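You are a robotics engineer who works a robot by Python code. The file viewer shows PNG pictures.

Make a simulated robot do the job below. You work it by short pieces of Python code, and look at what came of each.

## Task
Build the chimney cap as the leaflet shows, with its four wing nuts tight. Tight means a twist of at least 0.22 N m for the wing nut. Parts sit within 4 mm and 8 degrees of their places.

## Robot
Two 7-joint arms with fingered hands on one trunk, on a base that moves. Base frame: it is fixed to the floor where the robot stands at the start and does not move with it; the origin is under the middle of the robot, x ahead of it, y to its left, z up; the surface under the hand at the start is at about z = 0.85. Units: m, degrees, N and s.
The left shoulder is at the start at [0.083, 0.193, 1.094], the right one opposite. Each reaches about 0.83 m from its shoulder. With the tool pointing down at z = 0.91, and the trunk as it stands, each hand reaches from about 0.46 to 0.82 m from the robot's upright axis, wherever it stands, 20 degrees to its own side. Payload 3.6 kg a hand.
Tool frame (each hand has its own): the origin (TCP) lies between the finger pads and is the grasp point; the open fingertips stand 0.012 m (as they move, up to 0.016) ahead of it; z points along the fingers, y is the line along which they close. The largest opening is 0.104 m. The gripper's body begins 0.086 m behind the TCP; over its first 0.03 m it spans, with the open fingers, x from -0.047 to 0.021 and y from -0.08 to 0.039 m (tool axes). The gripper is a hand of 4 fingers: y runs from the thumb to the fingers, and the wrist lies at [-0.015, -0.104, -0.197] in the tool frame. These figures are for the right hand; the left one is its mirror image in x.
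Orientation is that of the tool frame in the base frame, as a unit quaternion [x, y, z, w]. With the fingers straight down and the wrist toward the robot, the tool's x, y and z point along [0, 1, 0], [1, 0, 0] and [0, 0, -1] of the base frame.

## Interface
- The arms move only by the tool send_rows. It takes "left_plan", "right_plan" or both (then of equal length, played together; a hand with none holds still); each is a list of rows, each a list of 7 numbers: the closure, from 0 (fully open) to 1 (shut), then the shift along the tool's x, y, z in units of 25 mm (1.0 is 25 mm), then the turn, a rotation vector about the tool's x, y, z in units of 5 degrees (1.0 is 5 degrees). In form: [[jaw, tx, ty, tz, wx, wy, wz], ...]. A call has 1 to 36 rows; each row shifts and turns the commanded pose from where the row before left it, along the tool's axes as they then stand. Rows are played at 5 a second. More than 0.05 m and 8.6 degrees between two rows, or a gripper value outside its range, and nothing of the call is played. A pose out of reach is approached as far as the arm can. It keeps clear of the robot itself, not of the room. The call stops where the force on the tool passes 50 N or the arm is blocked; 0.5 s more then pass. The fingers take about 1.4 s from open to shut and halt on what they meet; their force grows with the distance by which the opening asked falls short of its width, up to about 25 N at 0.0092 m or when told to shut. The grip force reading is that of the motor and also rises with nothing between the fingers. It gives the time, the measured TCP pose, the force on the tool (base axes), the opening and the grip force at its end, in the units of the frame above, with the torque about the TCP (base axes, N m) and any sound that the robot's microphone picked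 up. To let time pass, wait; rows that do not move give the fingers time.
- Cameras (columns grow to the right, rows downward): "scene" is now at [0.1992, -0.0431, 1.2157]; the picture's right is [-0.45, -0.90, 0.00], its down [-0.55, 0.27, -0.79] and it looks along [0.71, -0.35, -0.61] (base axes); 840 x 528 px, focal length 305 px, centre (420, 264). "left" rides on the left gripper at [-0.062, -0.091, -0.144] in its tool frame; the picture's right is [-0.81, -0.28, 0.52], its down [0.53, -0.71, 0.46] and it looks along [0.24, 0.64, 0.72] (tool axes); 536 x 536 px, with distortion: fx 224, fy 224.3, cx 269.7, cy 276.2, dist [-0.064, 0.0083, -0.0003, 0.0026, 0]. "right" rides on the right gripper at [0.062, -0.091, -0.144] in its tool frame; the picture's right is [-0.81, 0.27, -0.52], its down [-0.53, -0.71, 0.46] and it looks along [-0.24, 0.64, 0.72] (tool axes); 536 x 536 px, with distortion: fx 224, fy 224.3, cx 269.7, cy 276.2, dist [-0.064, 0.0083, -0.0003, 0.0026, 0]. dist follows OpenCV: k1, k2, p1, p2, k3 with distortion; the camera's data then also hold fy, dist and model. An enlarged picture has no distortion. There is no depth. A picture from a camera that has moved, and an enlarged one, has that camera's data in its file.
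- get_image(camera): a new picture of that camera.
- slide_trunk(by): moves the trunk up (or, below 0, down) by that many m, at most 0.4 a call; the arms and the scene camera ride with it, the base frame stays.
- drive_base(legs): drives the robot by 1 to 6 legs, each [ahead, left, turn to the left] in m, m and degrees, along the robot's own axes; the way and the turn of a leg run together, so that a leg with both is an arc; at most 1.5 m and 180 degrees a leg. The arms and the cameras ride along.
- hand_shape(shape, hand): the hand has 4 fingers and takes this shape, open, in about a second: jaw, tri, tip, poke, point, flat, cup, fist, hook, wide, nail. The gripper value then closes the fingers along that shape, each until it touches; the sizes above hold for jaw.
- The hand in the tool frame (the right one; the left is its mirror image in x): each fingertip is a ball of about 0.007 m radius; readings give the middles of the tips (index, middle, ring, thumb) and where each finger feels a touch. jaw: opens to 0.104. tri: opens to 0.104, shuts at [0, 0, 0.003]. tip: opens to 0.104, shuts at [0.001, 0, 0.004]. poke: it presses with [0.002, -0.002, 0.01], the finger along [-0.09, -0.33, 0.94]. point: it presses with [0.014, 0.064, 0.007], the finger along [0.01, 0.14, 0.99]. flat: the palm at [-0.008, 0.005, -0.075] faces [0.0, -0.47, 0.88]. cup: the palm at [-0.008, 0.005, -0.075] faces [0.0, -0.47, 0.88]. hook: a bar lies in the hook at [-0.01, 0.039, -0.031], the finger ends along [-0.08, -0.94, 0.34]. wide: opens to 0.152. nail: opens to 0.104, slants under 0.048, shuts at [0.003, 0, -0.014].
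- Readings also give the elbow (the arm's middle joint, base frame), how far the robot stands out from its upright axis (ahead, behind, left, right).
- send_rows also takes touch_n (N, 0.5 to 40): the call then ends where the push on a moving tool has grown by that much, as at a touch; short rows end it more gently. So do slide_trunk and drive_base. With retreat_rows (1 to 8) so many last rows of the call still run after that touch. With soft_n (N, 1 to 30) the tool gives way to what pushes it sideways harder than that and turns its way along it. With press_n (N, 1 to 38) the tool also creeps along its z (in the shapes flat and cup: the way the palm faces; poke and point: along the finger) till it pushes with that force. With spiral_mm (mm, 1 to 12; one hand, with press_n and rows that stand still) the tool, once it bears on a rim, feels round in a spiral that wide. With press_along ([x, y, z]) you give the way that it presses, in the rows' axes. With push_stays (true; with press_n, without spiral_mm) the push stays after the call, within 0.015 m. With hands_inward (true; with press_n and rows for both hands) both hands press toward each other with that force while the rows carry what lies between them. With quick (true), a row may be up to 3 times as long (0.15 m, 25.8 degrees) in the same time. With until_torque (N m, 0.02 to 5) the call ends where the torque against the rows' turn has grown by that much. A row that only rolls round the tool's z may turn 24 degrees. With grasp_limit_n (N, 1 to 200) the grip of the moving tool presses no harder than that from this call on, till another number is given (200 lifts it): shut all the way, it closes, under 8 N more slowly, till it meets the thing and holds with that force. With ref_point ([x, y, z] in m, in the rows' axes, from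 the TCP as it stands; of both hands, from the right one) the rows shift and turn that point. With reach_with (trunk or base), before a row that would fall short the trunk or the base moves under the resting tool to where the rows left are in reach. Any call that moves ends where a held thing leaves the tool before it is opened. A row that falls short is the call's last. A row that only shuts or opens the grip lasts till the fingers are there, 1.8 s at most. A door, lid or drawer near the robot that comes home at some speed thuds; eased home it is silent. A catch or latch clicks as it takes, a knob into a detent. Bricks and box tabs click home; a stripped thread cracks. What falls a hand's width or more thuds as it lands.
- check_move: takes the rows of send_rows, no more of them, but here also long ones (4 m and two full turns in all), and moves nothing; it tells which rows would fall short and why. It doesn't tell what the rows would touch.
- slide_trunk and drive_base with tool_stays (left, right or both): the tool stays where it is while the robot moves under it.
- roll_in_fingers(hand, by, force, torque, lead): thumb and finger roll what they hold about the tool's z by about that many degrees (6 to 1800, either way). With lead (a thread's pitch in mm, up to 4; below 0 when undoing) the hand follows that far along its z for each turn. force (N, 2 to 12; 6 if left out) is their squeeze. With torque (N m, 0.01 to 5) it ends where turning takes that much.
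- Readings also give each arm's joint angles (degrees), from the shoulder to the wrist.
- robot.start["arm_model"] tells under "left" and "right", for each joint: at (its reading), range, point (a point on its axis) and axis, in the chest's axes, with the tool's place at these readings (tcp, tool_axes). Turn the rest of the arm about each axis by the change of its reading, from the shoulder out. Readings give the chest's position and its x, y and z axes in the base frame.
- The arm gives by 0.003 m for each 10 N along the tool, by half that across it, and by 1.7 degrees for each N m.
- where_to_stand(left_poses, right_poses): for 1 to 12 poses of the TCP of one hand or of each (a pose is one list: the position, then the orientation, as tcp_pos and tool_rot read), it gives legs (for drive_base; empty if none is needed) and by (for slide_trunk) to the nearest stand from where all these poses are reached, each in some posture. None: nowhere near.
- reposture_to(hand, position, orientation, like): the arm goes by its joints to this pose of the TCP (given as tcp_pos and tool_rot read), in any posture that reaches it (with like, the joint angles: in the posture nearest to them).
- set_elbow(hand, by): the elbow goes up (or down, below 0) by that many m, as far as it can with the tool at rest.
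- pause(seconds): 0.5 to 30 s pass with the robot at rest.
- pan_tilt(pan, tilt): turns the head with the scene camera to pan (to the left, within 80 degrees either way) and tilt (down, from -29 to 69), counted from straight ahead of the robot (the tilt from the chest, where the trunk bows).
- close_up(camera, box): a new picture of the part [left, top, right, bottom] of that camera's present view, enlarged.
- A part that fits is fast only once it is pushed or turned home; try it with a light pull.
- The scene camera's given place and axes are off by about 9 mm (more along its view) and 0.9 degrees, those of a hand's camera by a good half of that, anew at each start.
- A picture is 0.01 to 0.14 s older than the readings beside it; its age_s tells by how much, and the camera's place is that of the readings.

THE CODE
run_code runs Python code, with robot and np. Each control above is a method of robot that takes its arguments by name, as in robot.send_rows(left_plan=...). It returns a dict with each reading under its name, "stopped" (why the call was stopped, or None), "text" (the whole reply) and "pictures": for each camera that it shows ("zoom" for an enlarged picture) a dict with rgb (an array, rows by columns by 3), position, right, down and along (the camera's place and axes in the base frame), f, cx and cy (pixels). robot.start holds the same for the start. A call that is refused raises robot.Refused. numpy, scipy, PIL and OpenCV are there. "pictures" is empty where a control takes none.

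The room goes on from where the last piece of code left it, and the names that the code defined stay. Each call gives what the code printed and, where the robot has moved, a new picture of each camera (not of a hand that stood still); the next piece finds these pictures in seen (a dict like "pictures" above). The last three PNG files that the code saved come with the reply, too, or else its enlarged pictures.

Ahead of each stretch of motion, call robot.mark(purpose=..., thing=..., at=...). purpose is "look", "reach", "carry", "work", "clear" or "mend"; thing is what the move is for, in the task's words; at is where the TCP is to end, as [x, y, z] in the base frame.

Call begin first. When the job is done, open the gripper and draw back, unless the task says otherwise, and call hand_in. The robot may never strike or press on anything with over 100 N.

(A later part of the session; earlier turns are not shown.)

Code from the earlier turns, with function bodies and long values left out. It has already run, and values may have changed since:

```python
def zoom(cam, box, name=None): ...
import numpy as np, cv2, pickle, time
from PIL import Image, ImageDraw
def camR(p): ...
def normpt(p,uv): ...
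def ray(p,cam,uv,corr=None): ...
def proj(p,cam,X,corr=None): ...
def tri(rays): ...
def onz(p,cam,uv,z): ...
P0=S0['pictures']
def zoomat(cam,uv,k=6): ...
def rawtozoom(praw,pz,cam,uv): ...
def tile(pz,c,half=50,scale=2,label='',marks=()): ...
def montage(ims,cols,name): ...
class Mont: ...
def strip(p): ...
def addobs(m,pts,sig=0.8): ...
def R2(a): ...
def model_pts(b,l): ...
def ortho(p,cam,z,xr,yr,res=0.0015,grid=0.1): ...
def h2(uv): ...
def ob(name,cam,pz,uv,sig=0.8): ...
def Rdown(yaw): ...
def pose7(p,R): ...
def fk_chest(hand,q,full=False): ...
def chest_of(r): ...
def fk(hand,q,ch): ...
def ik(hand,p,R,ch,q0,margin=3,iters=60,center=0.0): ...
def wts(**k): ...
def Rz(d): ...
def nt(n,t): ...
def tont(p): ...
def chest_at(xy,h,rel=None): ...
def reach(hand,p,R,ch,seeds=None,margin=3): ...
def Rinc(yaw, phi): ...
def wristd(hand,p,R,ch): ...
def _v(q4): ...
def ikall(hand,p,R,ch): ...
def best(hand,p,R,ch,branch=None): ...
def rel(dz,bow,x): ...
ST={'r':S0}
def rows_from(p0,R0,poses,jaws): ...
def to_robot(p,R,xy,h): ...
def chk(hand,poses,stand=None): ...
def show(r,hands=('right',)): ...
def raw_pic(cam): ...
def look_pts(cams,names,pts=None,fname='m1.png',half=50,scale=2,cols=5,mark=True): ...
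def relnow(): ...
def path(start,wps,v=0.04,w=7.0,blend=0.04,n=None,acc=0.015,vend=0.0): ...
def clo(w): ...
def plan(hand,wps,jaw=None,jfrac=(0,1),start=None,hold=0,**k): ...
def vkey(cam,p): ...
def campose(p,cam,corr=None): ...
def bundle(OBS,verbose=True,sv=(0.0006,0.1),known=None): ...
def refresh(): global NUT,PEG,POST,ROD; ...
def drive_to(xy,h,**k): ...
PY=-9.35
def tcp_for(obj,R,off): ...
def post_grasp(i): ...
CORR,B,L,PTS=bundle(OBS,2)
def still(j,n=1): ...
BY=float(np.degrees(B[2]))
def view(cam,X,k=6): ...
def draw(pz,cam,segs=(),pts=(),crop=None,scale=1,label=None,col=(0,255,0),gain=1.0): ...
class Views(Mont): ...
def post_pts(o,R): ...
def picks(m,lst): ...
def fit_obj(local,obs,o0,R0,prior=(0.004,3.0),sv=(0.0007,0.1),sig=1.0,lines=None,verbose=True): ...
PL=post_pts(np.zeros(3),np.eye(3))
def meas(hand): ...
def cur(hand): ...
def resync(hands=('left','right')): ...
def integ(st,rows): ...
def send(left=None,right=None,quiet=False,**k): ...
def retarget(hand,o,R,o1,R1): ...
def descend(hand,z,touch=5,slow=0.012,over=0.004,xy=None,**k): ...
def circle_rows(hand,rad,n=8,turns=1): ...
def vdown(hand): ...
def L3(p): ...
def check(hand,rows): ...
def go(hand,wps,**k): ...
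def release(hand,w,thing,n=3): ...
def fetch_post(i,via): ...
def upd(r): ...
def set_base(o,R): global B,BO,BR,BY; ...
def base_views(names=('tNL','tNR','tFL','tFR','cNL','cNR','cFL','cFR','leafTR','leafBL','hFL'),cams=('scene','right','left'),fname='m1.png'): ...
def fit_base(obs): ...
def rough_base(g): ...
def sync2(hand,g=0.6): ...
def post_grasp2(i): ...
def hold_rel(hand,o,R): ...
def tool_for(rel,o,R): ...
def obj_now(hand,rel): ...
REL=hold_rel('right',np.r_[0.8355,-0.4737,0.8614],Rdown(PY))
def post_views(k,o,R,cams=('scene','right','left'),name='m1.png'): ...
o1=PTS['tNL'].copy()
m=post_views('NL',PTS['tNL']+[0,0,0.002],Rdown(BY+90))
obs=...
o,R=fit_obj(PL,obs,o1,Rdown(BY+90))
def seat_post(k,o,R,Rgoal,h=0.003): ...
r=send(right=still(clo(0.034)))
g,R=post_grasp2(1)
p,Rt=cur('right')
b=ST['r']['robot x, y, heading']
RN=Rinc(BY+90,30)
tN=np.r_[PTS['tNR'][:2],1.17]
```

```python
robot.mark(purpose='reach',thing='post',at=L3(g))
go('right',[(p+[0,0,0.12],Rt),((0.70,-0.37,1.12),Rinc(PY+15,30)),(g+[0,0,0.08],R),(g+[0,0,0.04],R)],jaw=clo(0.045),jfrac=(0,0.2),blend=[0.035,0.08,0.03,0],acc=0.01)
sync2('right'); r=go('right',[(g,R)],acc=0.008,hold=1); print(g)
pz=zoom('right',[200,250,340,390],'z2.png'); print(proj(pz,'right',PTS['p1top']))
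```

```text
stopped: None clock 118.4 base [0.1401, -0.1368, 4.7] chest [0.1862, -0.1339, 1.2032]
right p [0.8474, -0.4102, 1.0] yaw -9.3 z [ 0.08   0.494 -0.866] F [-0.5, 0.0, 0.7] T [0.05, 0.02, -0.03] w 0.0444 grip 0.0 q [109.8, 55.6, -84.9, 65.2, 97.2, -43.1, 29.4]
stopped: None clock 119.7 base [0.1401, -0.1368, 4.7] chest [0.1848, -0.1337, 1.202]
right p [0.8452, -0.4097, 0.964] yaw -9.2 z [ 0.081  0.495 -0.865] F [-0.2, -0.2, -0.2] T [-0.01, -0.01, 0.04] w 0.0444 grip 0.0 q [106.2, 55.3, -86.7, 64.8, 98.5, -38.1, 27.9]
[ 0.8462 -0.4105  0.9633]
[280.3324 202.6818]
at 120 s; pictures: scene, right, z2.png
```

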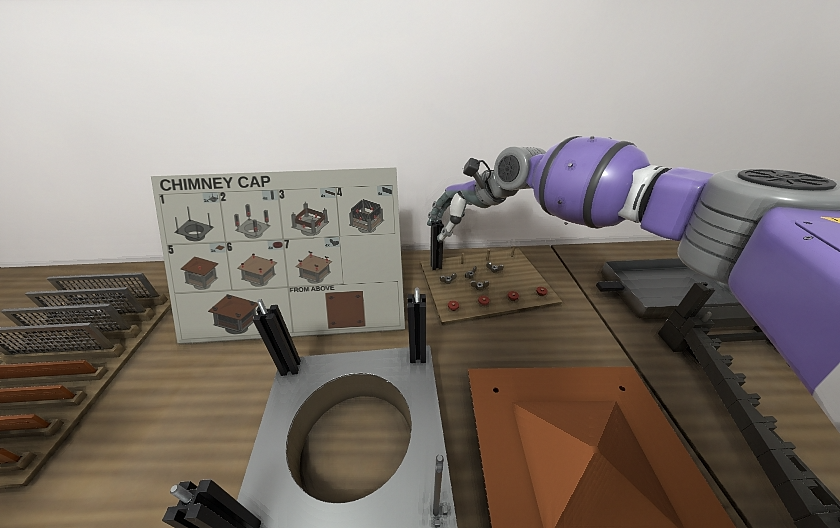

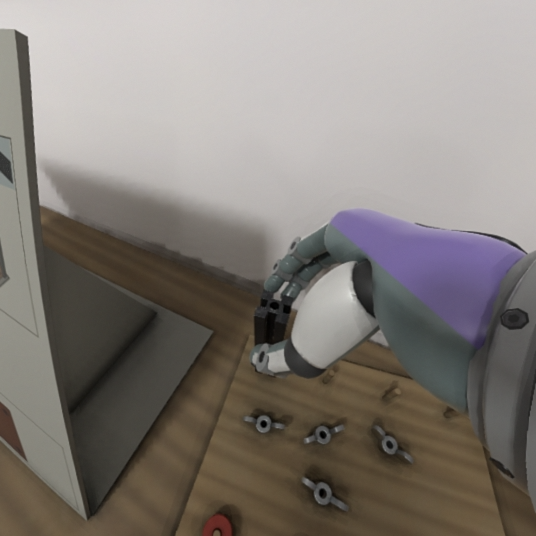

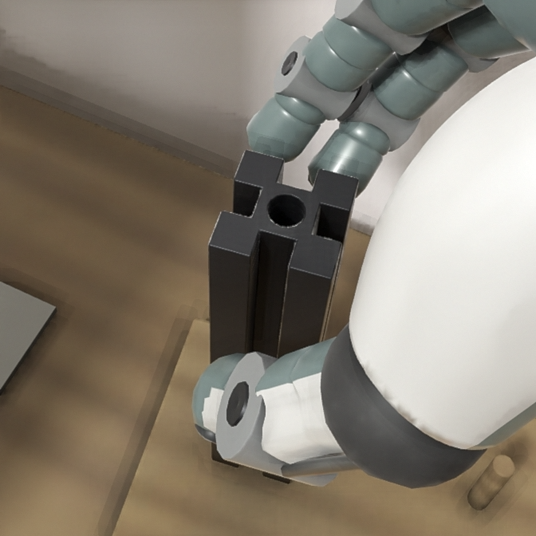

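```python
r=send(right=still(0.68)+still(0.76)+still(1.0,2),grasp_limit_n=10); assert 0.017<r['right_width']<0.025
p,R=cur('right'); t,Rt=tool_for(REL,PTS['tNR']+[0,0,0.007],Rdown(BY+90))
robot.mark(purpose='carry',thing='post',at=L3(t-[0,0,0.148]))
wps=[(p+[0,0,0.075],R),((0.70,-0.39,1.18),Rinc(PY+30,30)),(t+[0.05,-0.035,0.022],Rt),(t,Rt)]
go('right',wps,blend=[0.035,0.08,0.03,0],acc=0.01,hold=3)
mb=base_views(('tNL','tNR','tFR','tFL','cNL','cNR','cFR','leafBL','hFL'),('scene','left'),fname='m2.png')
m=post_views('NR',PTS['tNR']+[0,0,0.007],Rdown(BY+90))
```

```text
stopped: None clock 121.8 base [0.1401, -0.1368, 4.7] chest [0.1847, -0.1337, 1.202]
right p [0.8442, -0.4101, 0.9639] yaw -9.3 z [ 0.08   0.494 -0.866] F [0.3, -0.2, 1.3] T [0.0, -0.02, 0.0] w 0.0223 grip 10.0 q [106.1, 55.4, -86.7, 64.8, 98.6, -38.1, 27.7]
   right_mean force : [0.28, -0.09, 0.03]
   right_touch : [[0.0089, 0.0131, 0.0042], [-0.0092, 0.0128, 0.0035], None, [0.0014, -0.0104, 0.0024]]
stopped: None clock 126.6 base [0.1401, -0.1368, 4.7] chest [0.1849, -0.1337, 1.2018]
right p [0.4073, -0.2125, 1.1676] yaw 74.5 z [-0.479  0.137 -0.867] F [-0.4, -0.6, -0.7] T [-0.01, -0.01, -0.02] w 0.0219 grip 10.0 q [124.2, 68.5, -68.3, 131.5, 138.9, -70.8, 8.3]
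   right_mean force : [-0.16, 0.16, -0.92]
   right_touch : [[0.0086, 0.0123, 0.004], [-0.0088, 0.0121, 0.003], None, [0.0003, -0.0127, 0.0022]]
at 127 s; pictures: scene, right, m2.png, m1.png
```

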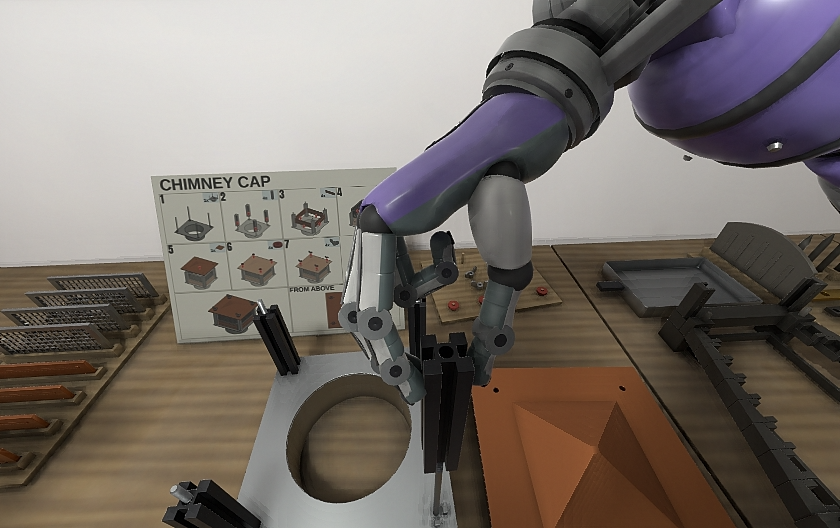

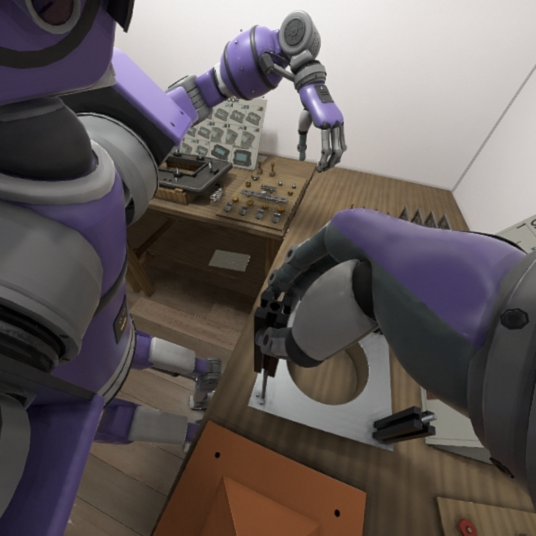

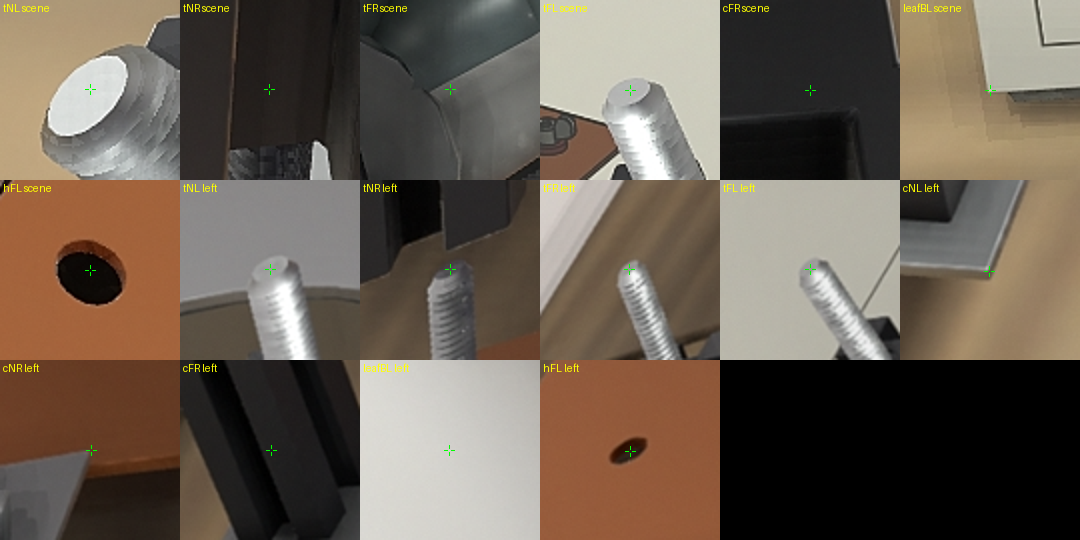

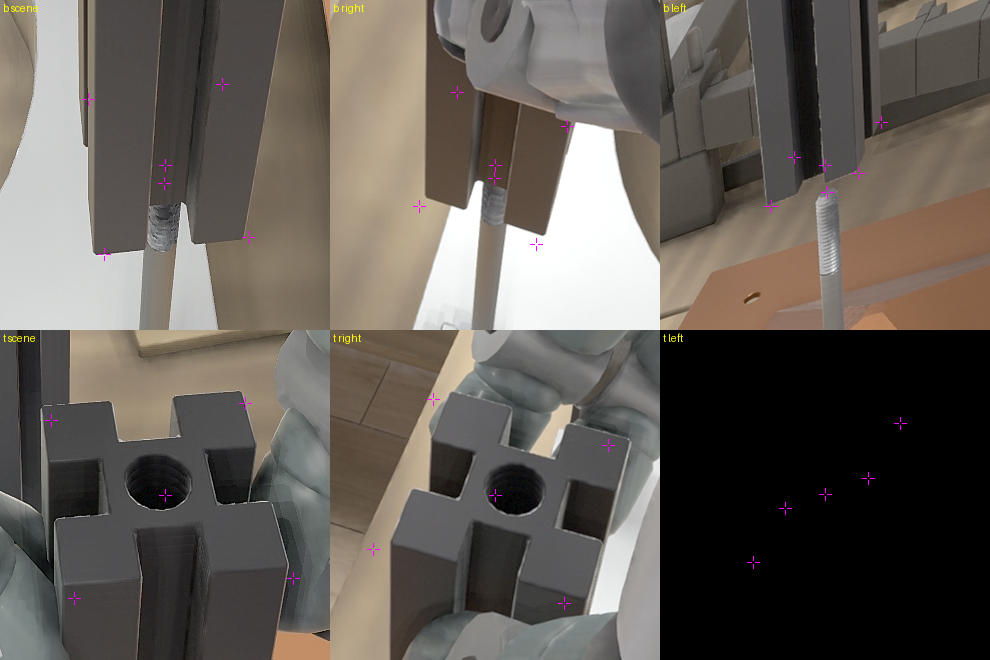

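```python
obs=picks(m,[('b++',(93,254)),('b+-',(245,239)),('t0',(158,482)),('rodNR',(157,290)),('b+-',(425,196)),('b--',(545,236)),('rodNR',(488,280)),('t0',(515,490)),('b-+',(766,206)),('b++',(857,172)),('tNR',(826,193))])
obs+=picks(mb,[('tNL',(88,96)),('tFL',(628,92)),('hFL',(91,272)),('tNL',(271,269)),('tFL',(811,268))])
o,R=fit_obj(PL,obs,PTS['tNR']+[0,0,0.007],Rdown(BY+90)); print('foot - tip',o-PTS['tNR'])
zs=seat_post('NR',o,R,Rdown(BY+90))
zoom('left',[360,70,460,170],'z2.png')
```

```text
res b++/s:2.0 b+-/s:4.5 t0/s:0.3 rodNR/s:0.0 b+-/r:1.7 b--/r:2.1 rodNR/r:0.2 t0/r:0.3 b-+/l:2.8 b++/l:1.7 tNR/l:0.4 tNL/s:0.3 tFL/s:0.4 hFL/s:0.1 tNL/l:0.5 tFL/l:0.4
origin [ 0.4068 -0.2131  1.0655] sd mm [0.2 0.3 0.3] yaw 73.76 z axis deg [-0.52  0.49] sd [0.12 0.1  0.37]
foot - tip [0.0004 0.0014 0.0082]
stopped: stopped in row 36 (right hand): the force on the tool changed by as much as was asked; the commanded pose now lies on the row's line, as far along as the tool got clock 134.3 base [0.1401, -0.1368, 4.7] chest [0.186, -0.134, 1.2052]
right p [0.406, -0.216, 1.0233] yaw 74.9 z [-0.475  0.124 -0.871] F [1.1, 0.6, -1.4] T [-0.04, 0.0, -0.02] w 0.0227 grip 10.1 q [105.3, 73.5, -80.7, 138.9, 119.2, -57.2, -3.7]
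   right_touch : [[0.0093, 0.0124, 0.0038], [-0.0078, 0.0137, 0.0024], None, [-0.0002, -0.0111, 0.0019]]
   stopped in row 36 (right hand) : the force on the tool changed by as much as was asked; the commanded pose now lies on the row's line, as far along as the tool got
depth on rod 0.1353361233624666
above seat 0.006020111780313142
at 134 s; pictures: scene, right, z2.png
```

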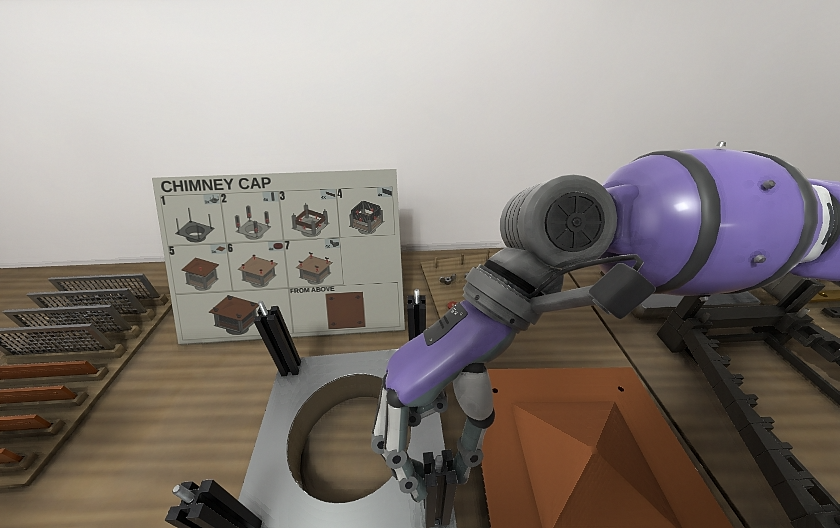

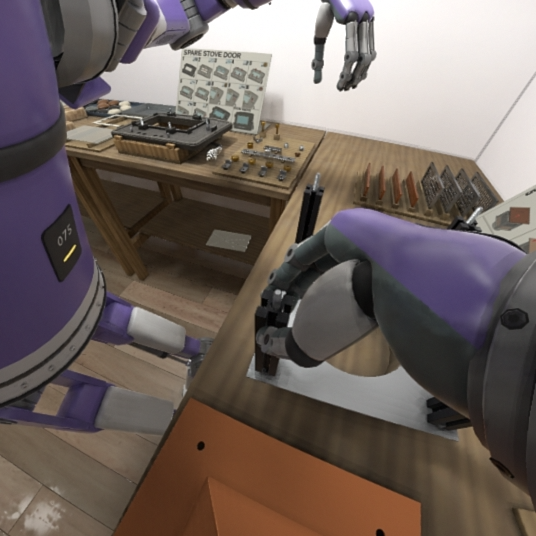

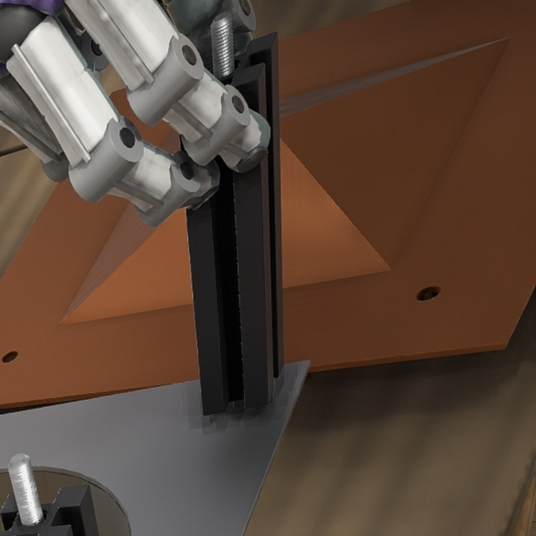

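```python
o1=np.r_[PTS['tNR'][:2],B[5]+0.006]; m=post_views('NR',o1,Rdown(BY+90))
```

```text
at 134 s; pictures: m1.png
```

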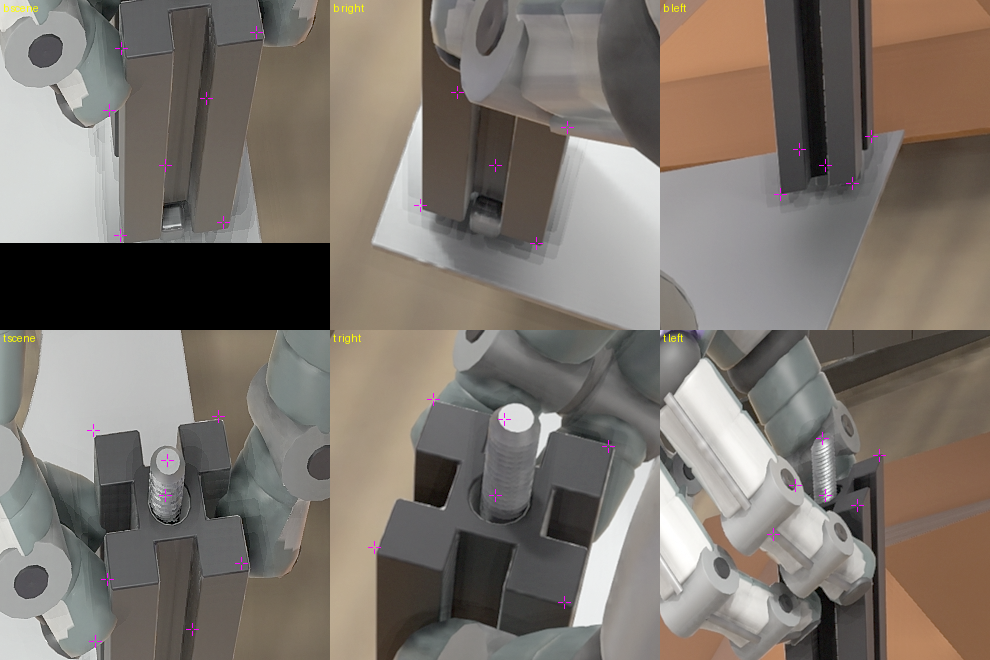

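```python
p,Rt=cur('right'); d=BR[:,0]*0.0009+BR[:,1]*0.0004
rows=rows_from(p,Rt,[(p+d,Rt)],[1])+still(1,6)
r=send(right=rows,press_n=4,press_along=vdown('right')); print(meas('right')[0][2]-zs)
m=post_views('NR',np.r_[PTS['tNR'][:2],B[5]],Rdown(BY+90))
```

```text
stopped: None clock 136.1 base [0.1401, -0.1368, 4.7] chest [0.1857, -0.1341, 1.2053]
right p [0.405, -0.2142, 1.0172] yaw 74.9 z [-0.475  0.124 -0.871] F [1.7, -0.3, 4.7] T [0.01, 0.03, 0.02] w 0.0231 grip 10.6 q [104.3, 73.3, -81.2, 138.7, 118.3, -56.6, -4.2]
   right_mean force : [1.61, -0.44, 0.5]
   right_touch : [[0.0091, 0.0134, 0.0043], [-0.0079, 0.0135, 0.0034], None, [0.0009, -0.0107, 0.0026]]
-7.988821968685222e-05
at 136 s; pictures: scene, right, m1.png
```

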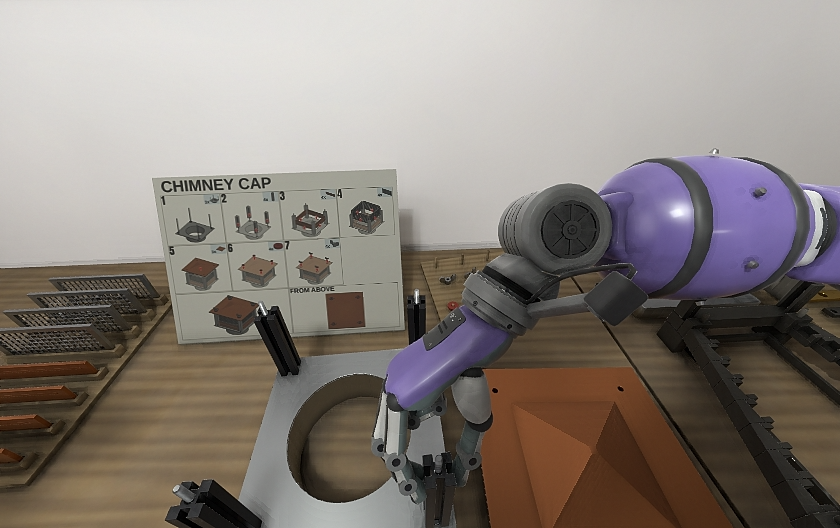

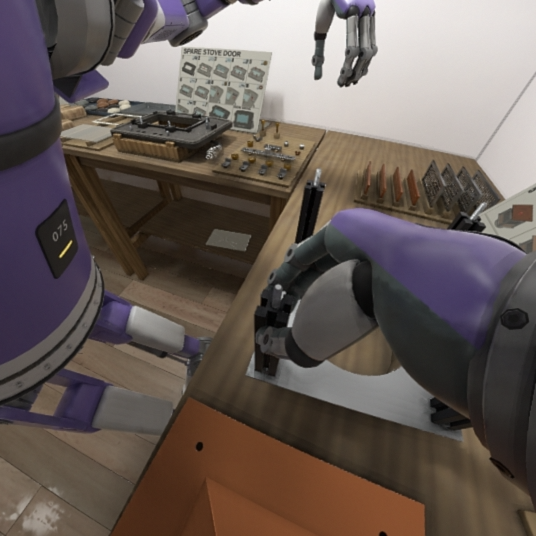

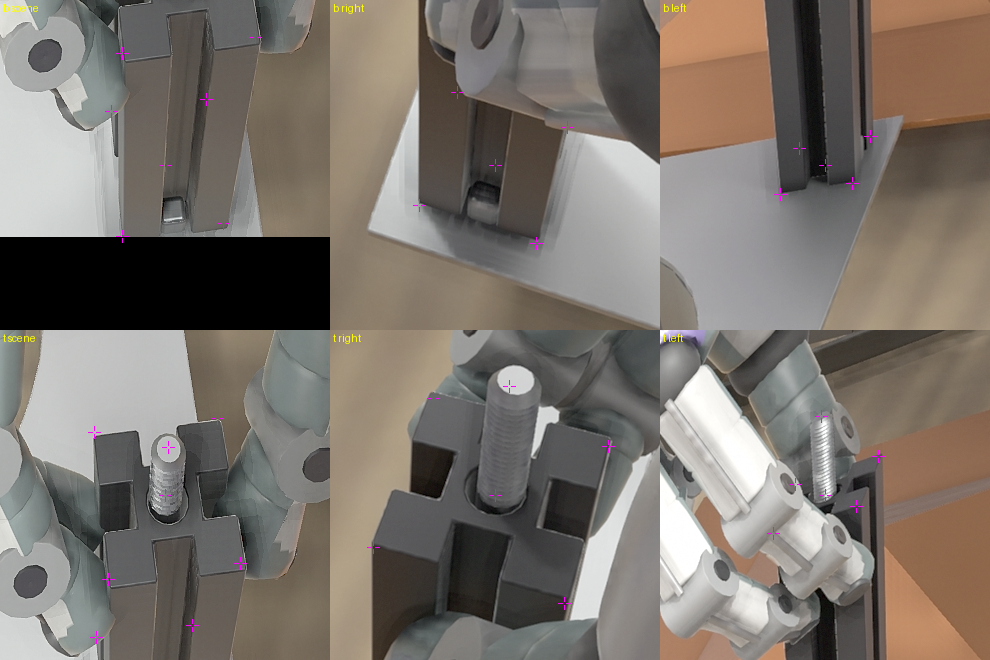

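```python
ZR=zoomat('right',(420,185),4); Image.fromarray(ZR['rgb']).resize((1072,1072),Image.BICUBIC).save('z1.png')
ZS=zoomat('scene',(95,380),2.4); Image.fromarray(ZS['rgb']).resize((1260,792),Image.BICUBIC).save('z2.png')
ZL=zoomat('left',(205,405),3.8); Image.fromarray(ZL['rgb']).resize((1072,1072),Image.BICUBIC).save('z3.png')
```

```text
at 136 s; pictures: z1.png, z2.png, z3.png
```

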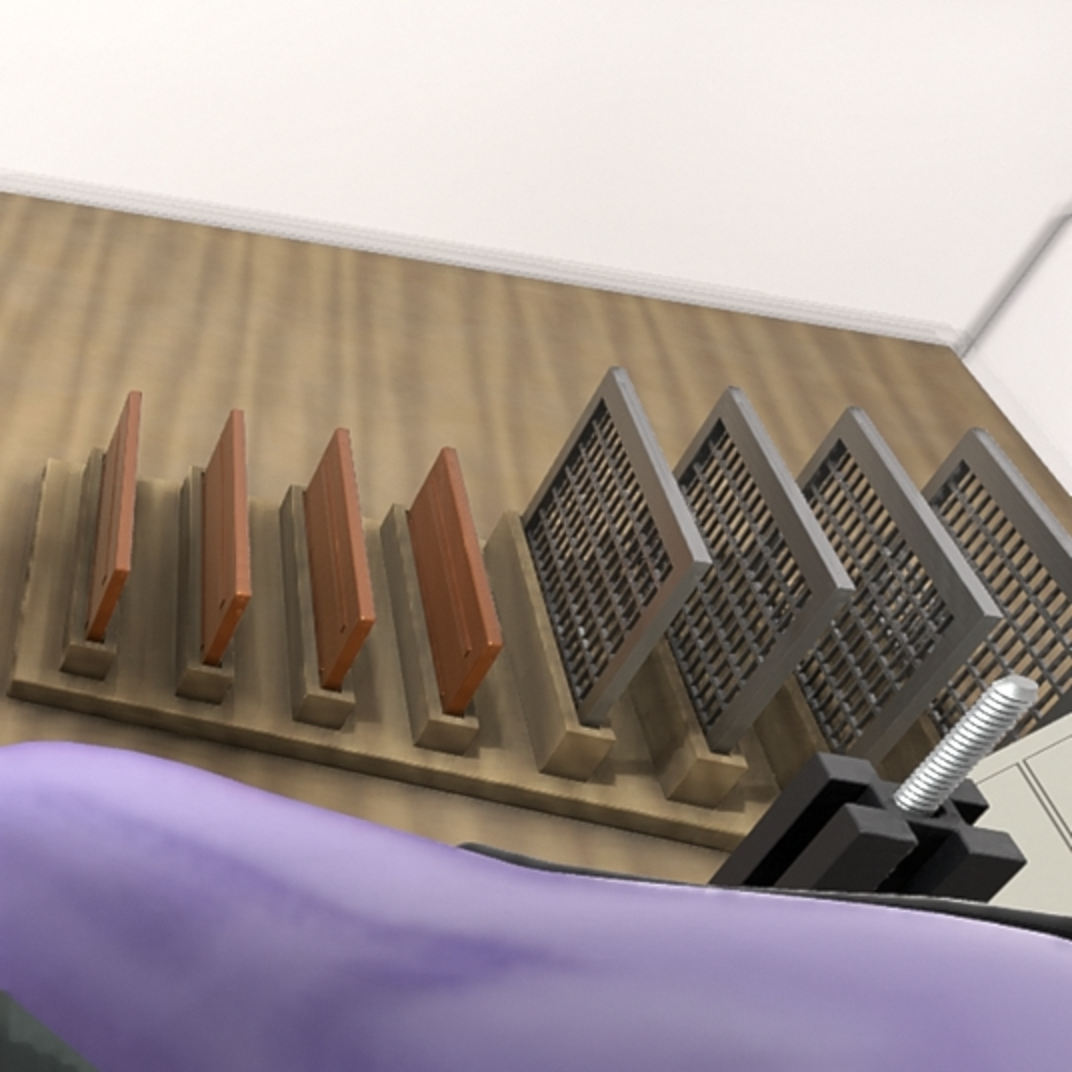

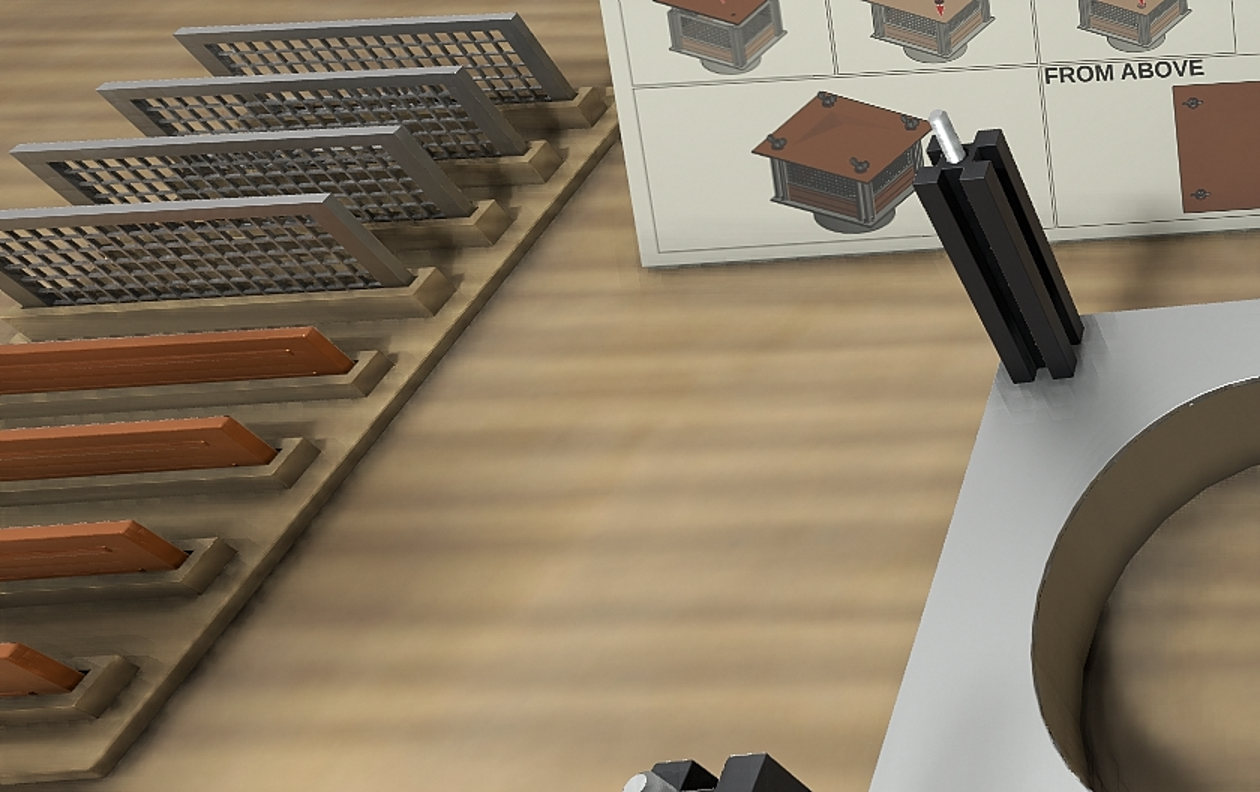

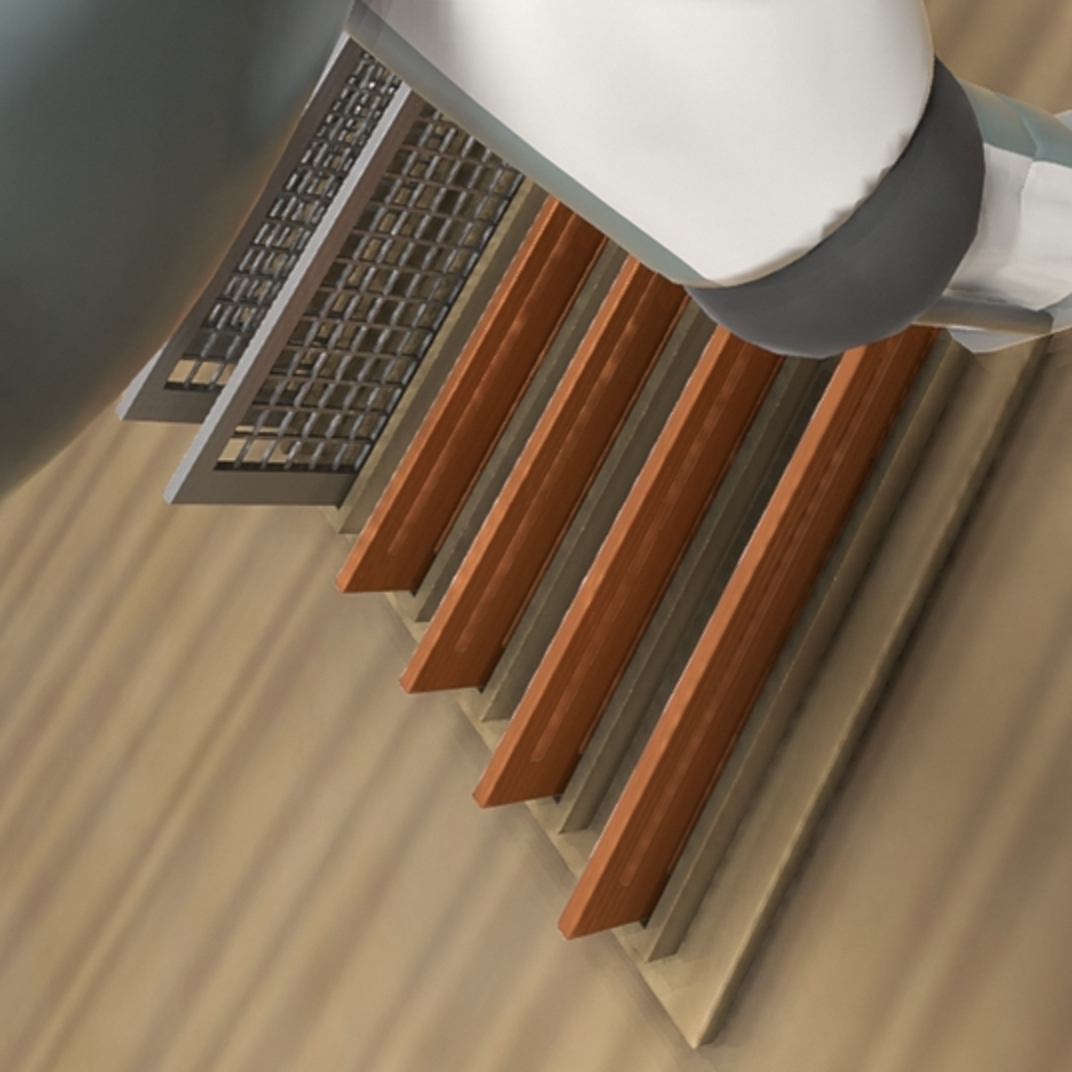

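```python
def hs(uv,s): return (np.array(uv,float)+0.5)/s-0.5
RK={ # centre of the top edge's end: right camera, scene camera, left camera
's1R':((123,570),(18,644),None),'s2R':((243,596),(133,522),None),'s3R':((367,621),(226,418),None),'s4R':((494,646),(308,328),None),
'm1R':((703,562),(326,197),None),'m2R':((846,589),(396,128),None),'m3R':((993,616),(459,70),None),
's1L':((136,392),None,(563,934)),'s2L':((237,410),None,(478,802)),'s3L':((343,429),None,(405,687)),'s4L':((449,448),None,(340,587)),
'm1L':((618,367),None,(168,498)),'m2L':((733,387),(14,150),(120,415)),'m3L':((853,407),(101,87),None),'m4L':((977,428),(178,32),None)}
RP={}
for k,(a,b,c) in RK.items():
    rs=[ray(ZR,'right',hs(a,2))]+([ray(ZS,'scene',hs(b,1.5))] if b else [])+([ray(ZL,'left',hs(c,2))] if c else [])
    RP[k],e=tri(rs); print(k,RP[k],np.array(e))
RP['m4R']=onz(ZS,'scene',hs((514,16),1.5),RP['m3R'][2])
for k in ['s1','s2','s3','s4','m1','m2','m3','m4']:
    a,b=RP[k+'R'],RP[k+'L']; print(k,(a+b)/2,tont((a+b)/2),'len %.4f'%np.linalg.norm(a-b),'yaw %.1f'%(np.degrees(np.arctan2(*(b-a)[1::-1]))-90))
print('board z, holder',tri([ray(ZR,'right',hs((12,683),2)),ray(ZS,'scene',hs((103,768),1.5))]))
```

```text
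s1R [0.6648 0.262  0.9033] [0.5 0.5]
s2R [0.7055 0.2492 0.9027] [0.7 0.7]
s3R [0.748  0.2389 0.9013] [0.8 0.8]
s4R [0.7894 0.2268 0.901 ] [1. 1.]
m1R [0.8294 0.2127 0.9406] [0.1 0.1]
m2R [0.8709 0.2001 0.9404] [0.3 0.3]
m3R [0.9093 0.1854 0.9412] [0.1 0.1]
s1L [0.719  0.432  0.9012] [0. 0.]
s2L [0.7594 0.4185 0.9017] [0.2 0.2]
s3L [0.8007 0.4052 0.9015] [0.1 0.1]
s4L [0.8413 0.392  0.9017] [0.1 0.1]
m1L [0.8826 0.3792 0.941 ] [0. 0.]
m2L [0.9228 0.3661 0.9408] [0.2 0.7 0.7]
m3L [0.9607 0.35   0.9421] [0. 0.]
m4L [1.0014 0.3365 0.9421] [0.1 0.1]
s1 [0.6919 0.347  0.9023] [0.5602 0.5341] len 0.1784 yaw -17.7
s2 [0.7325 0.3338 0.9022] [0.6028 0.5334] len 0.1777 yaw -17.6
s3 [0.7743 0.322  0.9014] [0.6464 0.5344] len 0.1744 yaw -17.6
s4 [0.8154 0.3094 0.9013] [0.6893 0.5343] len 0.1732 yaw -17.4
m1 [0.856  0.296  0.9408] [0.732  0.5333] len 0.1748 yaw -17.7
m2 [0.8968 0.2831 0.9406] [0.7749 0.5329] len 0.1739 yaw -17.4
m3 [0.935  0.2677 0.9416] [0.8159 0.5294] len 0.1723 yaw -17.3
m4 [0.9761 0.2545 0.9417] [0.859  0.5288] len 0.1717 yaw -17.2
board z, holder (array([0.6341, 0.2498, 0.8632]), [np.float64(0.2), np.float64(0.2)])
at 136 s; pictures: none, as the robot has not moved
```

```python
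RY=-17.5
CEN={k:(RP[k+'R']+RP[k+'L'])/2 for k in ['s1','s2','s3','s4','m1','m2','m3','m4']}
SIDE={'front':np.array([0,-0.0951]),'back':np.array([0,0.0951]),'left':np.array([0.0951,0]),'right':np.array([-0.0951,0])}
def side_xy(s): return (BO+BR@np.r_[SIDE[s],0])[:2]
CH1=relnow()
def headdist(p,R,xy,h,hand='left'):
    hc=np.r_[np.array(xy)+R2(np.radians(h))@[0.10,0],1.33]; s=1 if hand=='right' else -1
    return min(np.linalg.norm(np.array(p)+R@np.array(q)-hc) for q in ([-0.015*s,-0.104,-0.197],[0.062*s,-0.091,-0.144]))
for n,t,h in [(0.02,0.12,-17),(0.04,0.12,-27),(0.04,0.16,-27),(0.06,0.16,-35),(0.08,0.18,-35),(0.12,0.16,-35),(0.15,0.16,-30),(0.12,0.2,-45)]:
    ch=chest_at(nt(n,t),h,CH1); s=f'{n,t,h} '
    f=lambda P,R:'%3.0f'%max(-9,min(best('left',p,R,ch,-1)[0] for p in P))
    s+=''.join(f([CEN[k]-[0,0,0.01],CEN[k]+[0,0,0.08]],Rdown(RY)) for k in CEN)
    for sd,ys in (('front',(0,-180)),('back',(0,)),('left',(-90,)),('right',(-90,))):
        s+=' |'+sd+''.join(f([np.r_[side_xy(sd),z] for z in (0.945,1.14)],Rdown(BY+y))+'(%.2f)'%headdist(np.r_[side_xy(sd),1.14],Rdown(BY+y),nt(n,t),h) for y in ys)
    print(s)
```

```text
(0.02, 0.12, -17)  47 58 49 31  5 -9 -9 -9 |front 24(0.25)  2(0.42) |back 19(0.43) |left 41(0.37) |right 14(0.38)
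(0.04, 0.12, -27)  38 47 58 49 36  9 -9 -9 |front 20(0.22) 11(0.40) |back 32(0.40) |left 42(0.36) |right 34(0.36)
(0.04, 0.16, -27)  32 41 52 56 44 23 -9 -9 |front 21(0.24) 10(0.41) |back 29(0.41) |left 43(0.35) |right 26(0.37)
(0.06, 0.16, -35)  26 34 43 54 55 42 22 -9 |front 18(0.22) 16(0.39) |back 28(0.39) |left 35(0.33) |right 40(0.35)
(0.08, 0.18, -35)  19 27 36 46 54 52 37 10 |front 17(0.21) 17(0.37) |back 28(0.38) |left 32(0.31) |right 37(0.34)
(0.12, 0.16, -35)  16 23 31 40 49 54 49 32 |front 15(0.17) 20(0.33) |back 25(0.34) |left 21(0.28) |right 41(0.30)
(0.15, 0.16, -30)  12 18 26 35 44 55 54 41 |front 16(0.15) 21(0.30) |back 25(0.31) |left 19(0.24) |right 36(0.27)
(0.12, 0.2, -45)   9 15 23 32 41 48 54 46 |front 14(0.19) 22(0.34) |back 23(0.35) |left 17(0.28) |right 45(0.31)
at 136 s; pictures: none, as the robot has not moved
```

```python
p,Rt=cur('right'); robot.mark(purpose='clear',thing='post',at=[0.607,-0.451,1.14])
r=send(right=still(clo(0.036))); print(r.get('right_touch')); assert not r.get('right_touch') or all(t is None for t in r['right_touch'])
go('right',[(p+[0,0,0.11],Rt),((0.607,-0.451,1.14),Rdown(33))],jaw=clo(0.045),jfrac=(0,0.2),blend=0.035,acc=0.01)
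print('leg foot',onz(P0['right'],'right',(22,305),0),tont(onz(P0['right'],'right',(22,305),0)))
pl=raw_pic('left'); ortho(pl,'left',0.0,(-0.4,0.7),(-0.5,0.9),res=0.002).save('o1.png')
S1=(nt(0.11,0.17),-35); print(S1)
for sd,y in (('front',0),('back',0),('left',-90),('right',-90)):
    ps=[(CEN['m4']+[0,0,0.06],Rdown(RY)),(CEN['m4']-[0,0,0.01],Rdown(RY)),(CEN['s1']+[0,0,0.06],Rdown(RY)),(CEN['s1']-[0,0,0.01],Rdown(RY)),(CEN['s1']+[0,0,0.2],Rdown(RY)),(np.r_[side_xy(sd),1.14],Rdown(BY+y)),(np.r_[side_xy(sd),0.945],Rdown(BY+y))]
    print(sd,chk('left',ps,S1)['text'].split('\n')[0][:300])
```

```text
stopped: None clock 138.4 base [0.1401, -0.1368, 4.7] chest [0.1858, -0.134, 1.2052]
right p [0.4053, -0.2141, 1.0174] yaw 74.9 z [-0.477  0.124 -0.87 ] F [-0.9, 0.3, -0.2] T [0.04, -0.04, 0.01] w 0.0349 grip 0.0 q [104.4, 73.2, -81.1, 138.7, 118.2, -56.7, -4.1]
   right_mean force : [0.47, 0.19, 0.38]
None
stopped: None clock 141.8 base [0.1401, -0.1368, 4.7] chest [0.1859, -0.134, 1.2052]
right p [0.6082, -0.4536, 1.139] yaw 33.1 z [ 0.002 -0.001 -1.   ] F [0.0, 0.1, 0.2] T [0.05, -0.04, 0.0] w 0.0434 grip 0.1 q [114.6, 86.6, -62.1, 110.1, 101.3, -78.2, -2.4]
leg foot [0.4702 0.3353 0.    ] [0.3517 0.4581]
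(array([0.1549, 0.1304]), -35)
front left hand would fall short: row 6, 7 (row 6: joint 4 at its end (1 is at the shoulder); short by 0.394 m and 1.0 degrees; another posture of the arm reaches the last pose; with reach_with the robot looks for a place from which the rows are in reach)
back left hand would fall short: row 6, 7 (row 6: joint 2 at its end (1 is at the shoulder); short by 0.083 m and 0.0 degrees; another posture of the arm reaches the last pose; with reach_with the robot looks for a place from which the rows are in reach)
left every row is in reach
right every row is in reach
at 142 s; pictures: scene, right, o1.png
```

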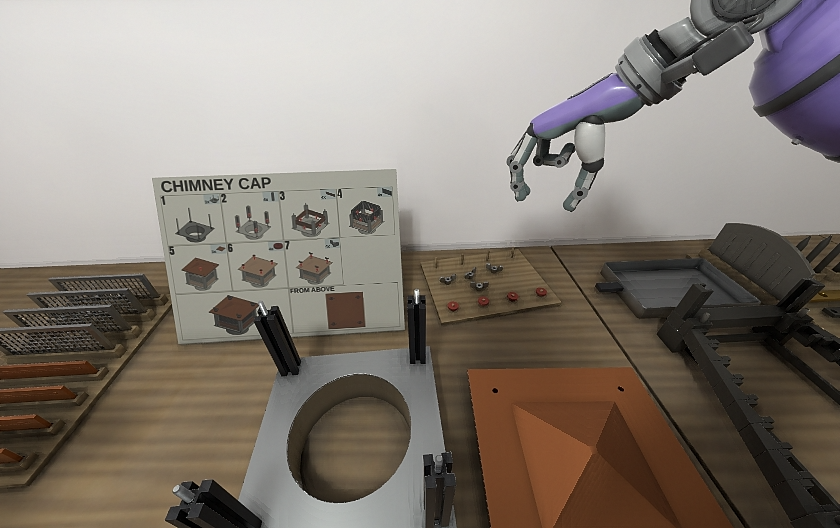

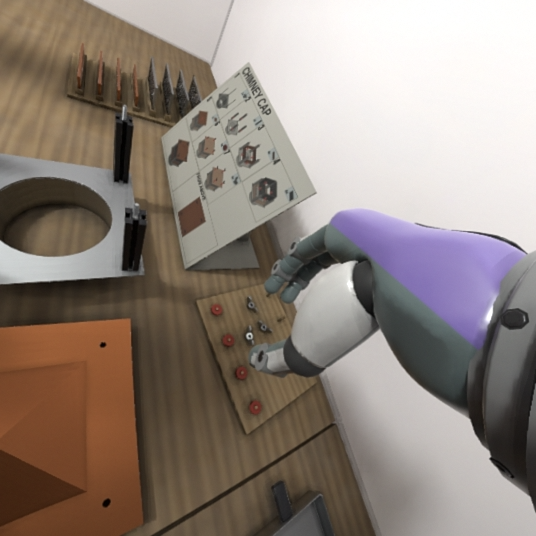

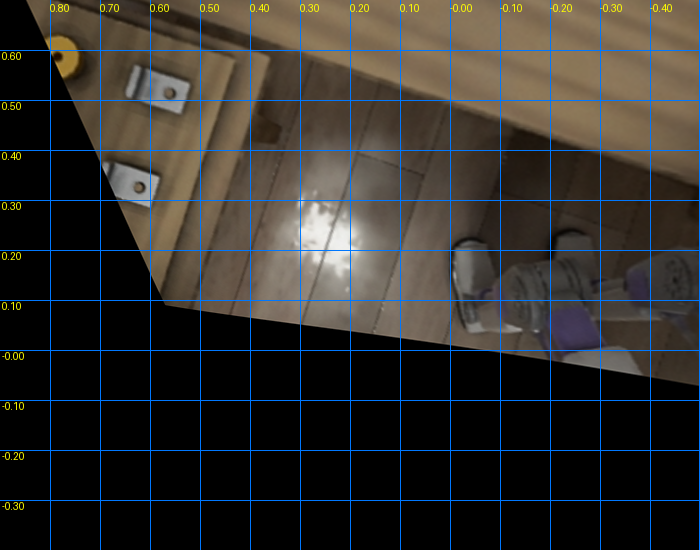

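```python
def carry_wps(k,sd,y,ztop):
    c=CEN[k]; a=np.r_[side_xy(sd),ztop]; mid=np.r_[0.66,0.13,ztop+0.005]
    return [(c+[0,0,0.06],Rdown(RY)),(c-[0,0,0.01],Rdown(RY)),(c+[0,0,0.08],Rdown(RY)),(mid,Rdown(RY+y/2-10)),(a,Rdown(BY+y)),(a-[0,0,0.15 if k[0]=='s' else 0.11],Rdown(BY+y))]
for S in [(0.04,0.12,-27),(0.11,0.13,-33),(0.14,0.13,-30)]:
    for k,sd,y in (('s1','back',0),('s2','right',-90),('s3','left',-90),('s4','front',0),('m1','front',0),('m2','left',-90),('m3','right',-90),('m4','back',0)):
        print(S,k,sd,chk('left',carry_wps(k,sd,y,1.10 if k[0]=='s' else 1.14),(nt(*S[:2]),S[2]))['text'].split('\n')[0][:130])
```

```text
(0.04, 0.12, -27) s1 back every row is in reach
(0.04, 0.12, -27) s2 right every row is in reach
(0.04, 0.12, -27) s3 left every row is in reach
(0.04, 0.12, -27) s4 front every row is in reach
(0.04, 0.12, -27) m1 front every row is in reach
(0.04, 0.12, -27) m2 left every row is in reach
(0.04, 0.12, -27) m3 right left hand would fall short: row 1, 2, 3 (row 1: the arm is stretched; short by 0.032 m and 6.0 degrees; another posture of the arm
(0.04, 0.12, -27) m4 back left hand would fall short: row 1, 2, 3, 4 (row 1: the arm is stretched; short by 0.084 m and 14.0 degrees; another posture of the
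(0.11, 0.13, -33) s1 back every row is in reach
(0.11, 0.13, -33) s2 right every row is in reach
(0.11, 0.13, -33) s3 left every row is in reach
(0.11, 0.13, -33) s4 front every row is in reach
(0.11, 0.13, -33) m1 front every row is in reach
(0.11, 0.13, -33) m2 left every row is in reach
(0.11, 0.13, -33) m3 right every row is in reach
(0.11, 0.13, -33) m4 back every row is in reach
(0.14, 0.13, -30) s1 back every row is in reach
(0.14, 0.13, -30) s2 right every row is in reach
(0.14, 0.13, -30) s3 left every row is in reach
(0.14, 0.13, -30) s4 front left hand would fall short: row 5, 6 (row 5: joint 4 at its end (1 is at the shoulder); short by 0.255 m and 8.0 degrees; another 
(0.14, 0.13, -30) m1 front every row is in reach
(0.14, 0.13, -30) m2 left every row is in reach
(0.14, 0.13, -30) m3 right every row is in reach
(0.14, 0.13, -30) m4 back every row is in reach
at 142 s; pictures: scene
```

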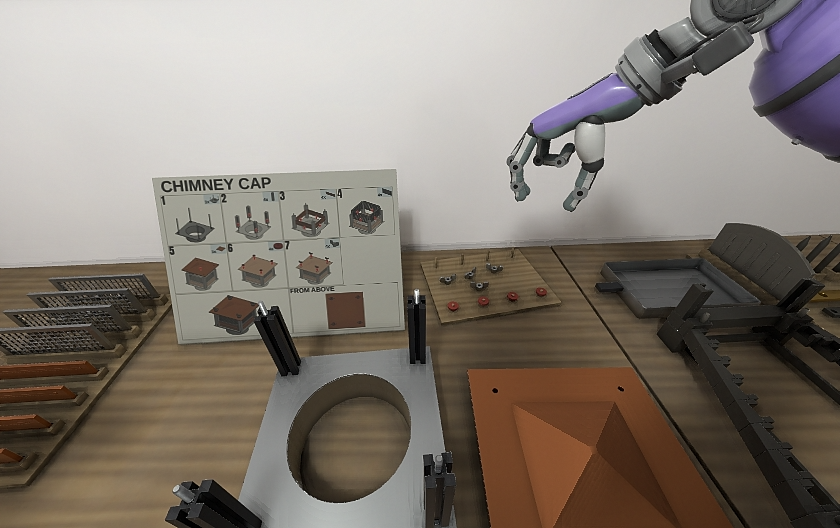

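```python
robot.mark(purpose='reach',thing='slat',at=L3(CEN['s1']))
r=drive_to(nt(0.105,0.13),-33); show(r,('left','right')); resync()
r=upd(robot.pan_tilt(pan=20,tilt=50)); print(r['head pan, tilt'],r['stands out'])
```

```text
stopped: None clock 144.5 base [0.1386, 0.0919, -33.6] chest [0.1768, 0.0656, 1.2064]
left p [0.6441, 0.1455, 1.1212] yaw -93.8 z [ 0.     0.004 -1.   ] F [-0.2, -0.1, -0.3] T [0.02, -0.01, -0.03] w 0.0488 grip 0.0 q [67.4, 87.1, -16.9, 111.1, 118.0, -83.4, -32.7]
right p [0.3074, -0.4468, 1.1396] yaw -5.5 z [ 0.001 -0.001 -1.   ] F [0.8, 0.4, 0.1] T [-0.02, 0.02, -0.01] w 0.0434 grip 0.1 q [114.6, 86.7, -62.0, 110.2, 101.3, -78.2, -2.4]
[20.0, 50.0] [0.503, 0.26, 0.567, 0.565]
at 146 s; pictures: scene, right, left
```

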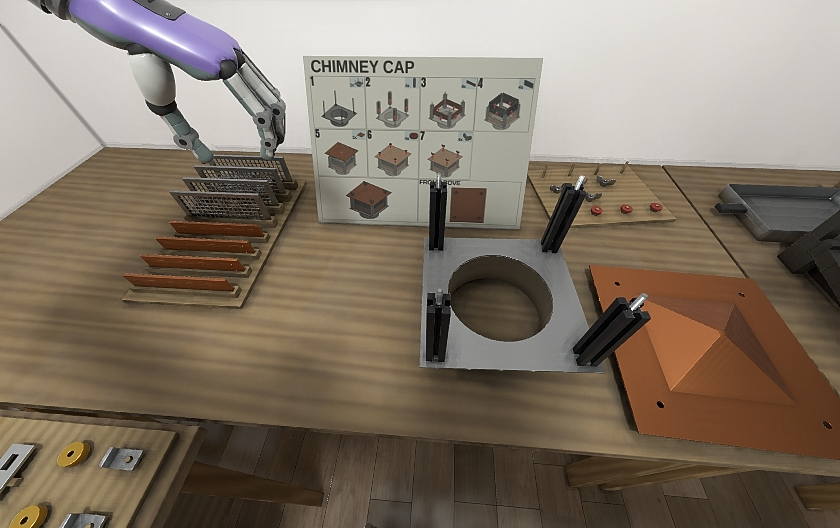

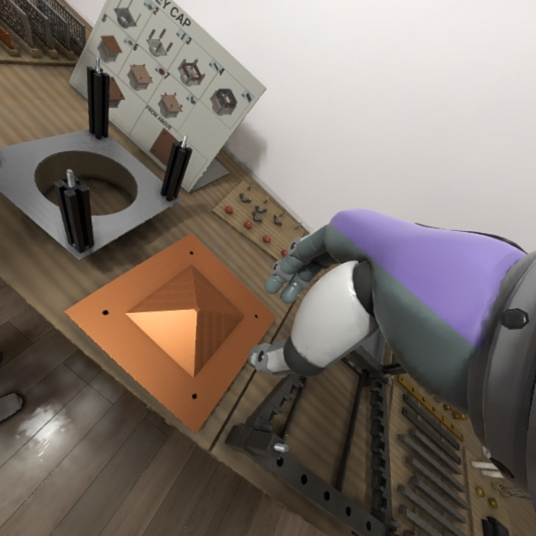

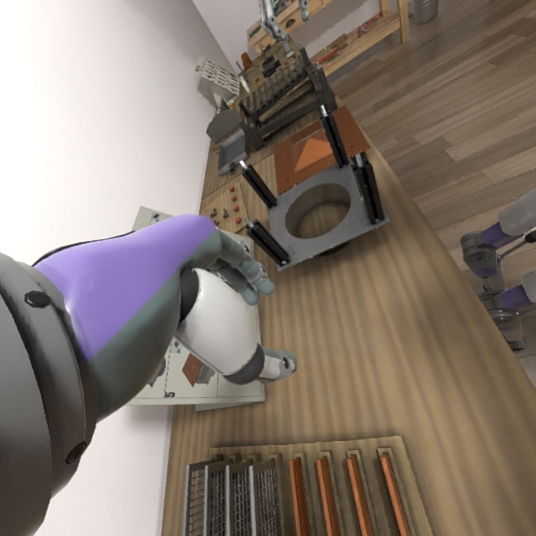

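```python
PTS.update(RP)
mb=base_views(('tNL','tNR','tFL','tFR','cNL','cNR','leafTL','leafTR','leafBL','hFL','hNL','hNR','w1peg'),('scene','right','left'))
mr=look_pts(['scene','left'],['s1R','s1L','s2R','s2L','s3R','s3L','s4R','s4L','m1R','m1L','m2R','m2L','m3R','m3L','m4R','m4L'],fname='m2.png',half=45,cols=6)
```

```text
at 146 s; pictures: m1.png, m2.png
```

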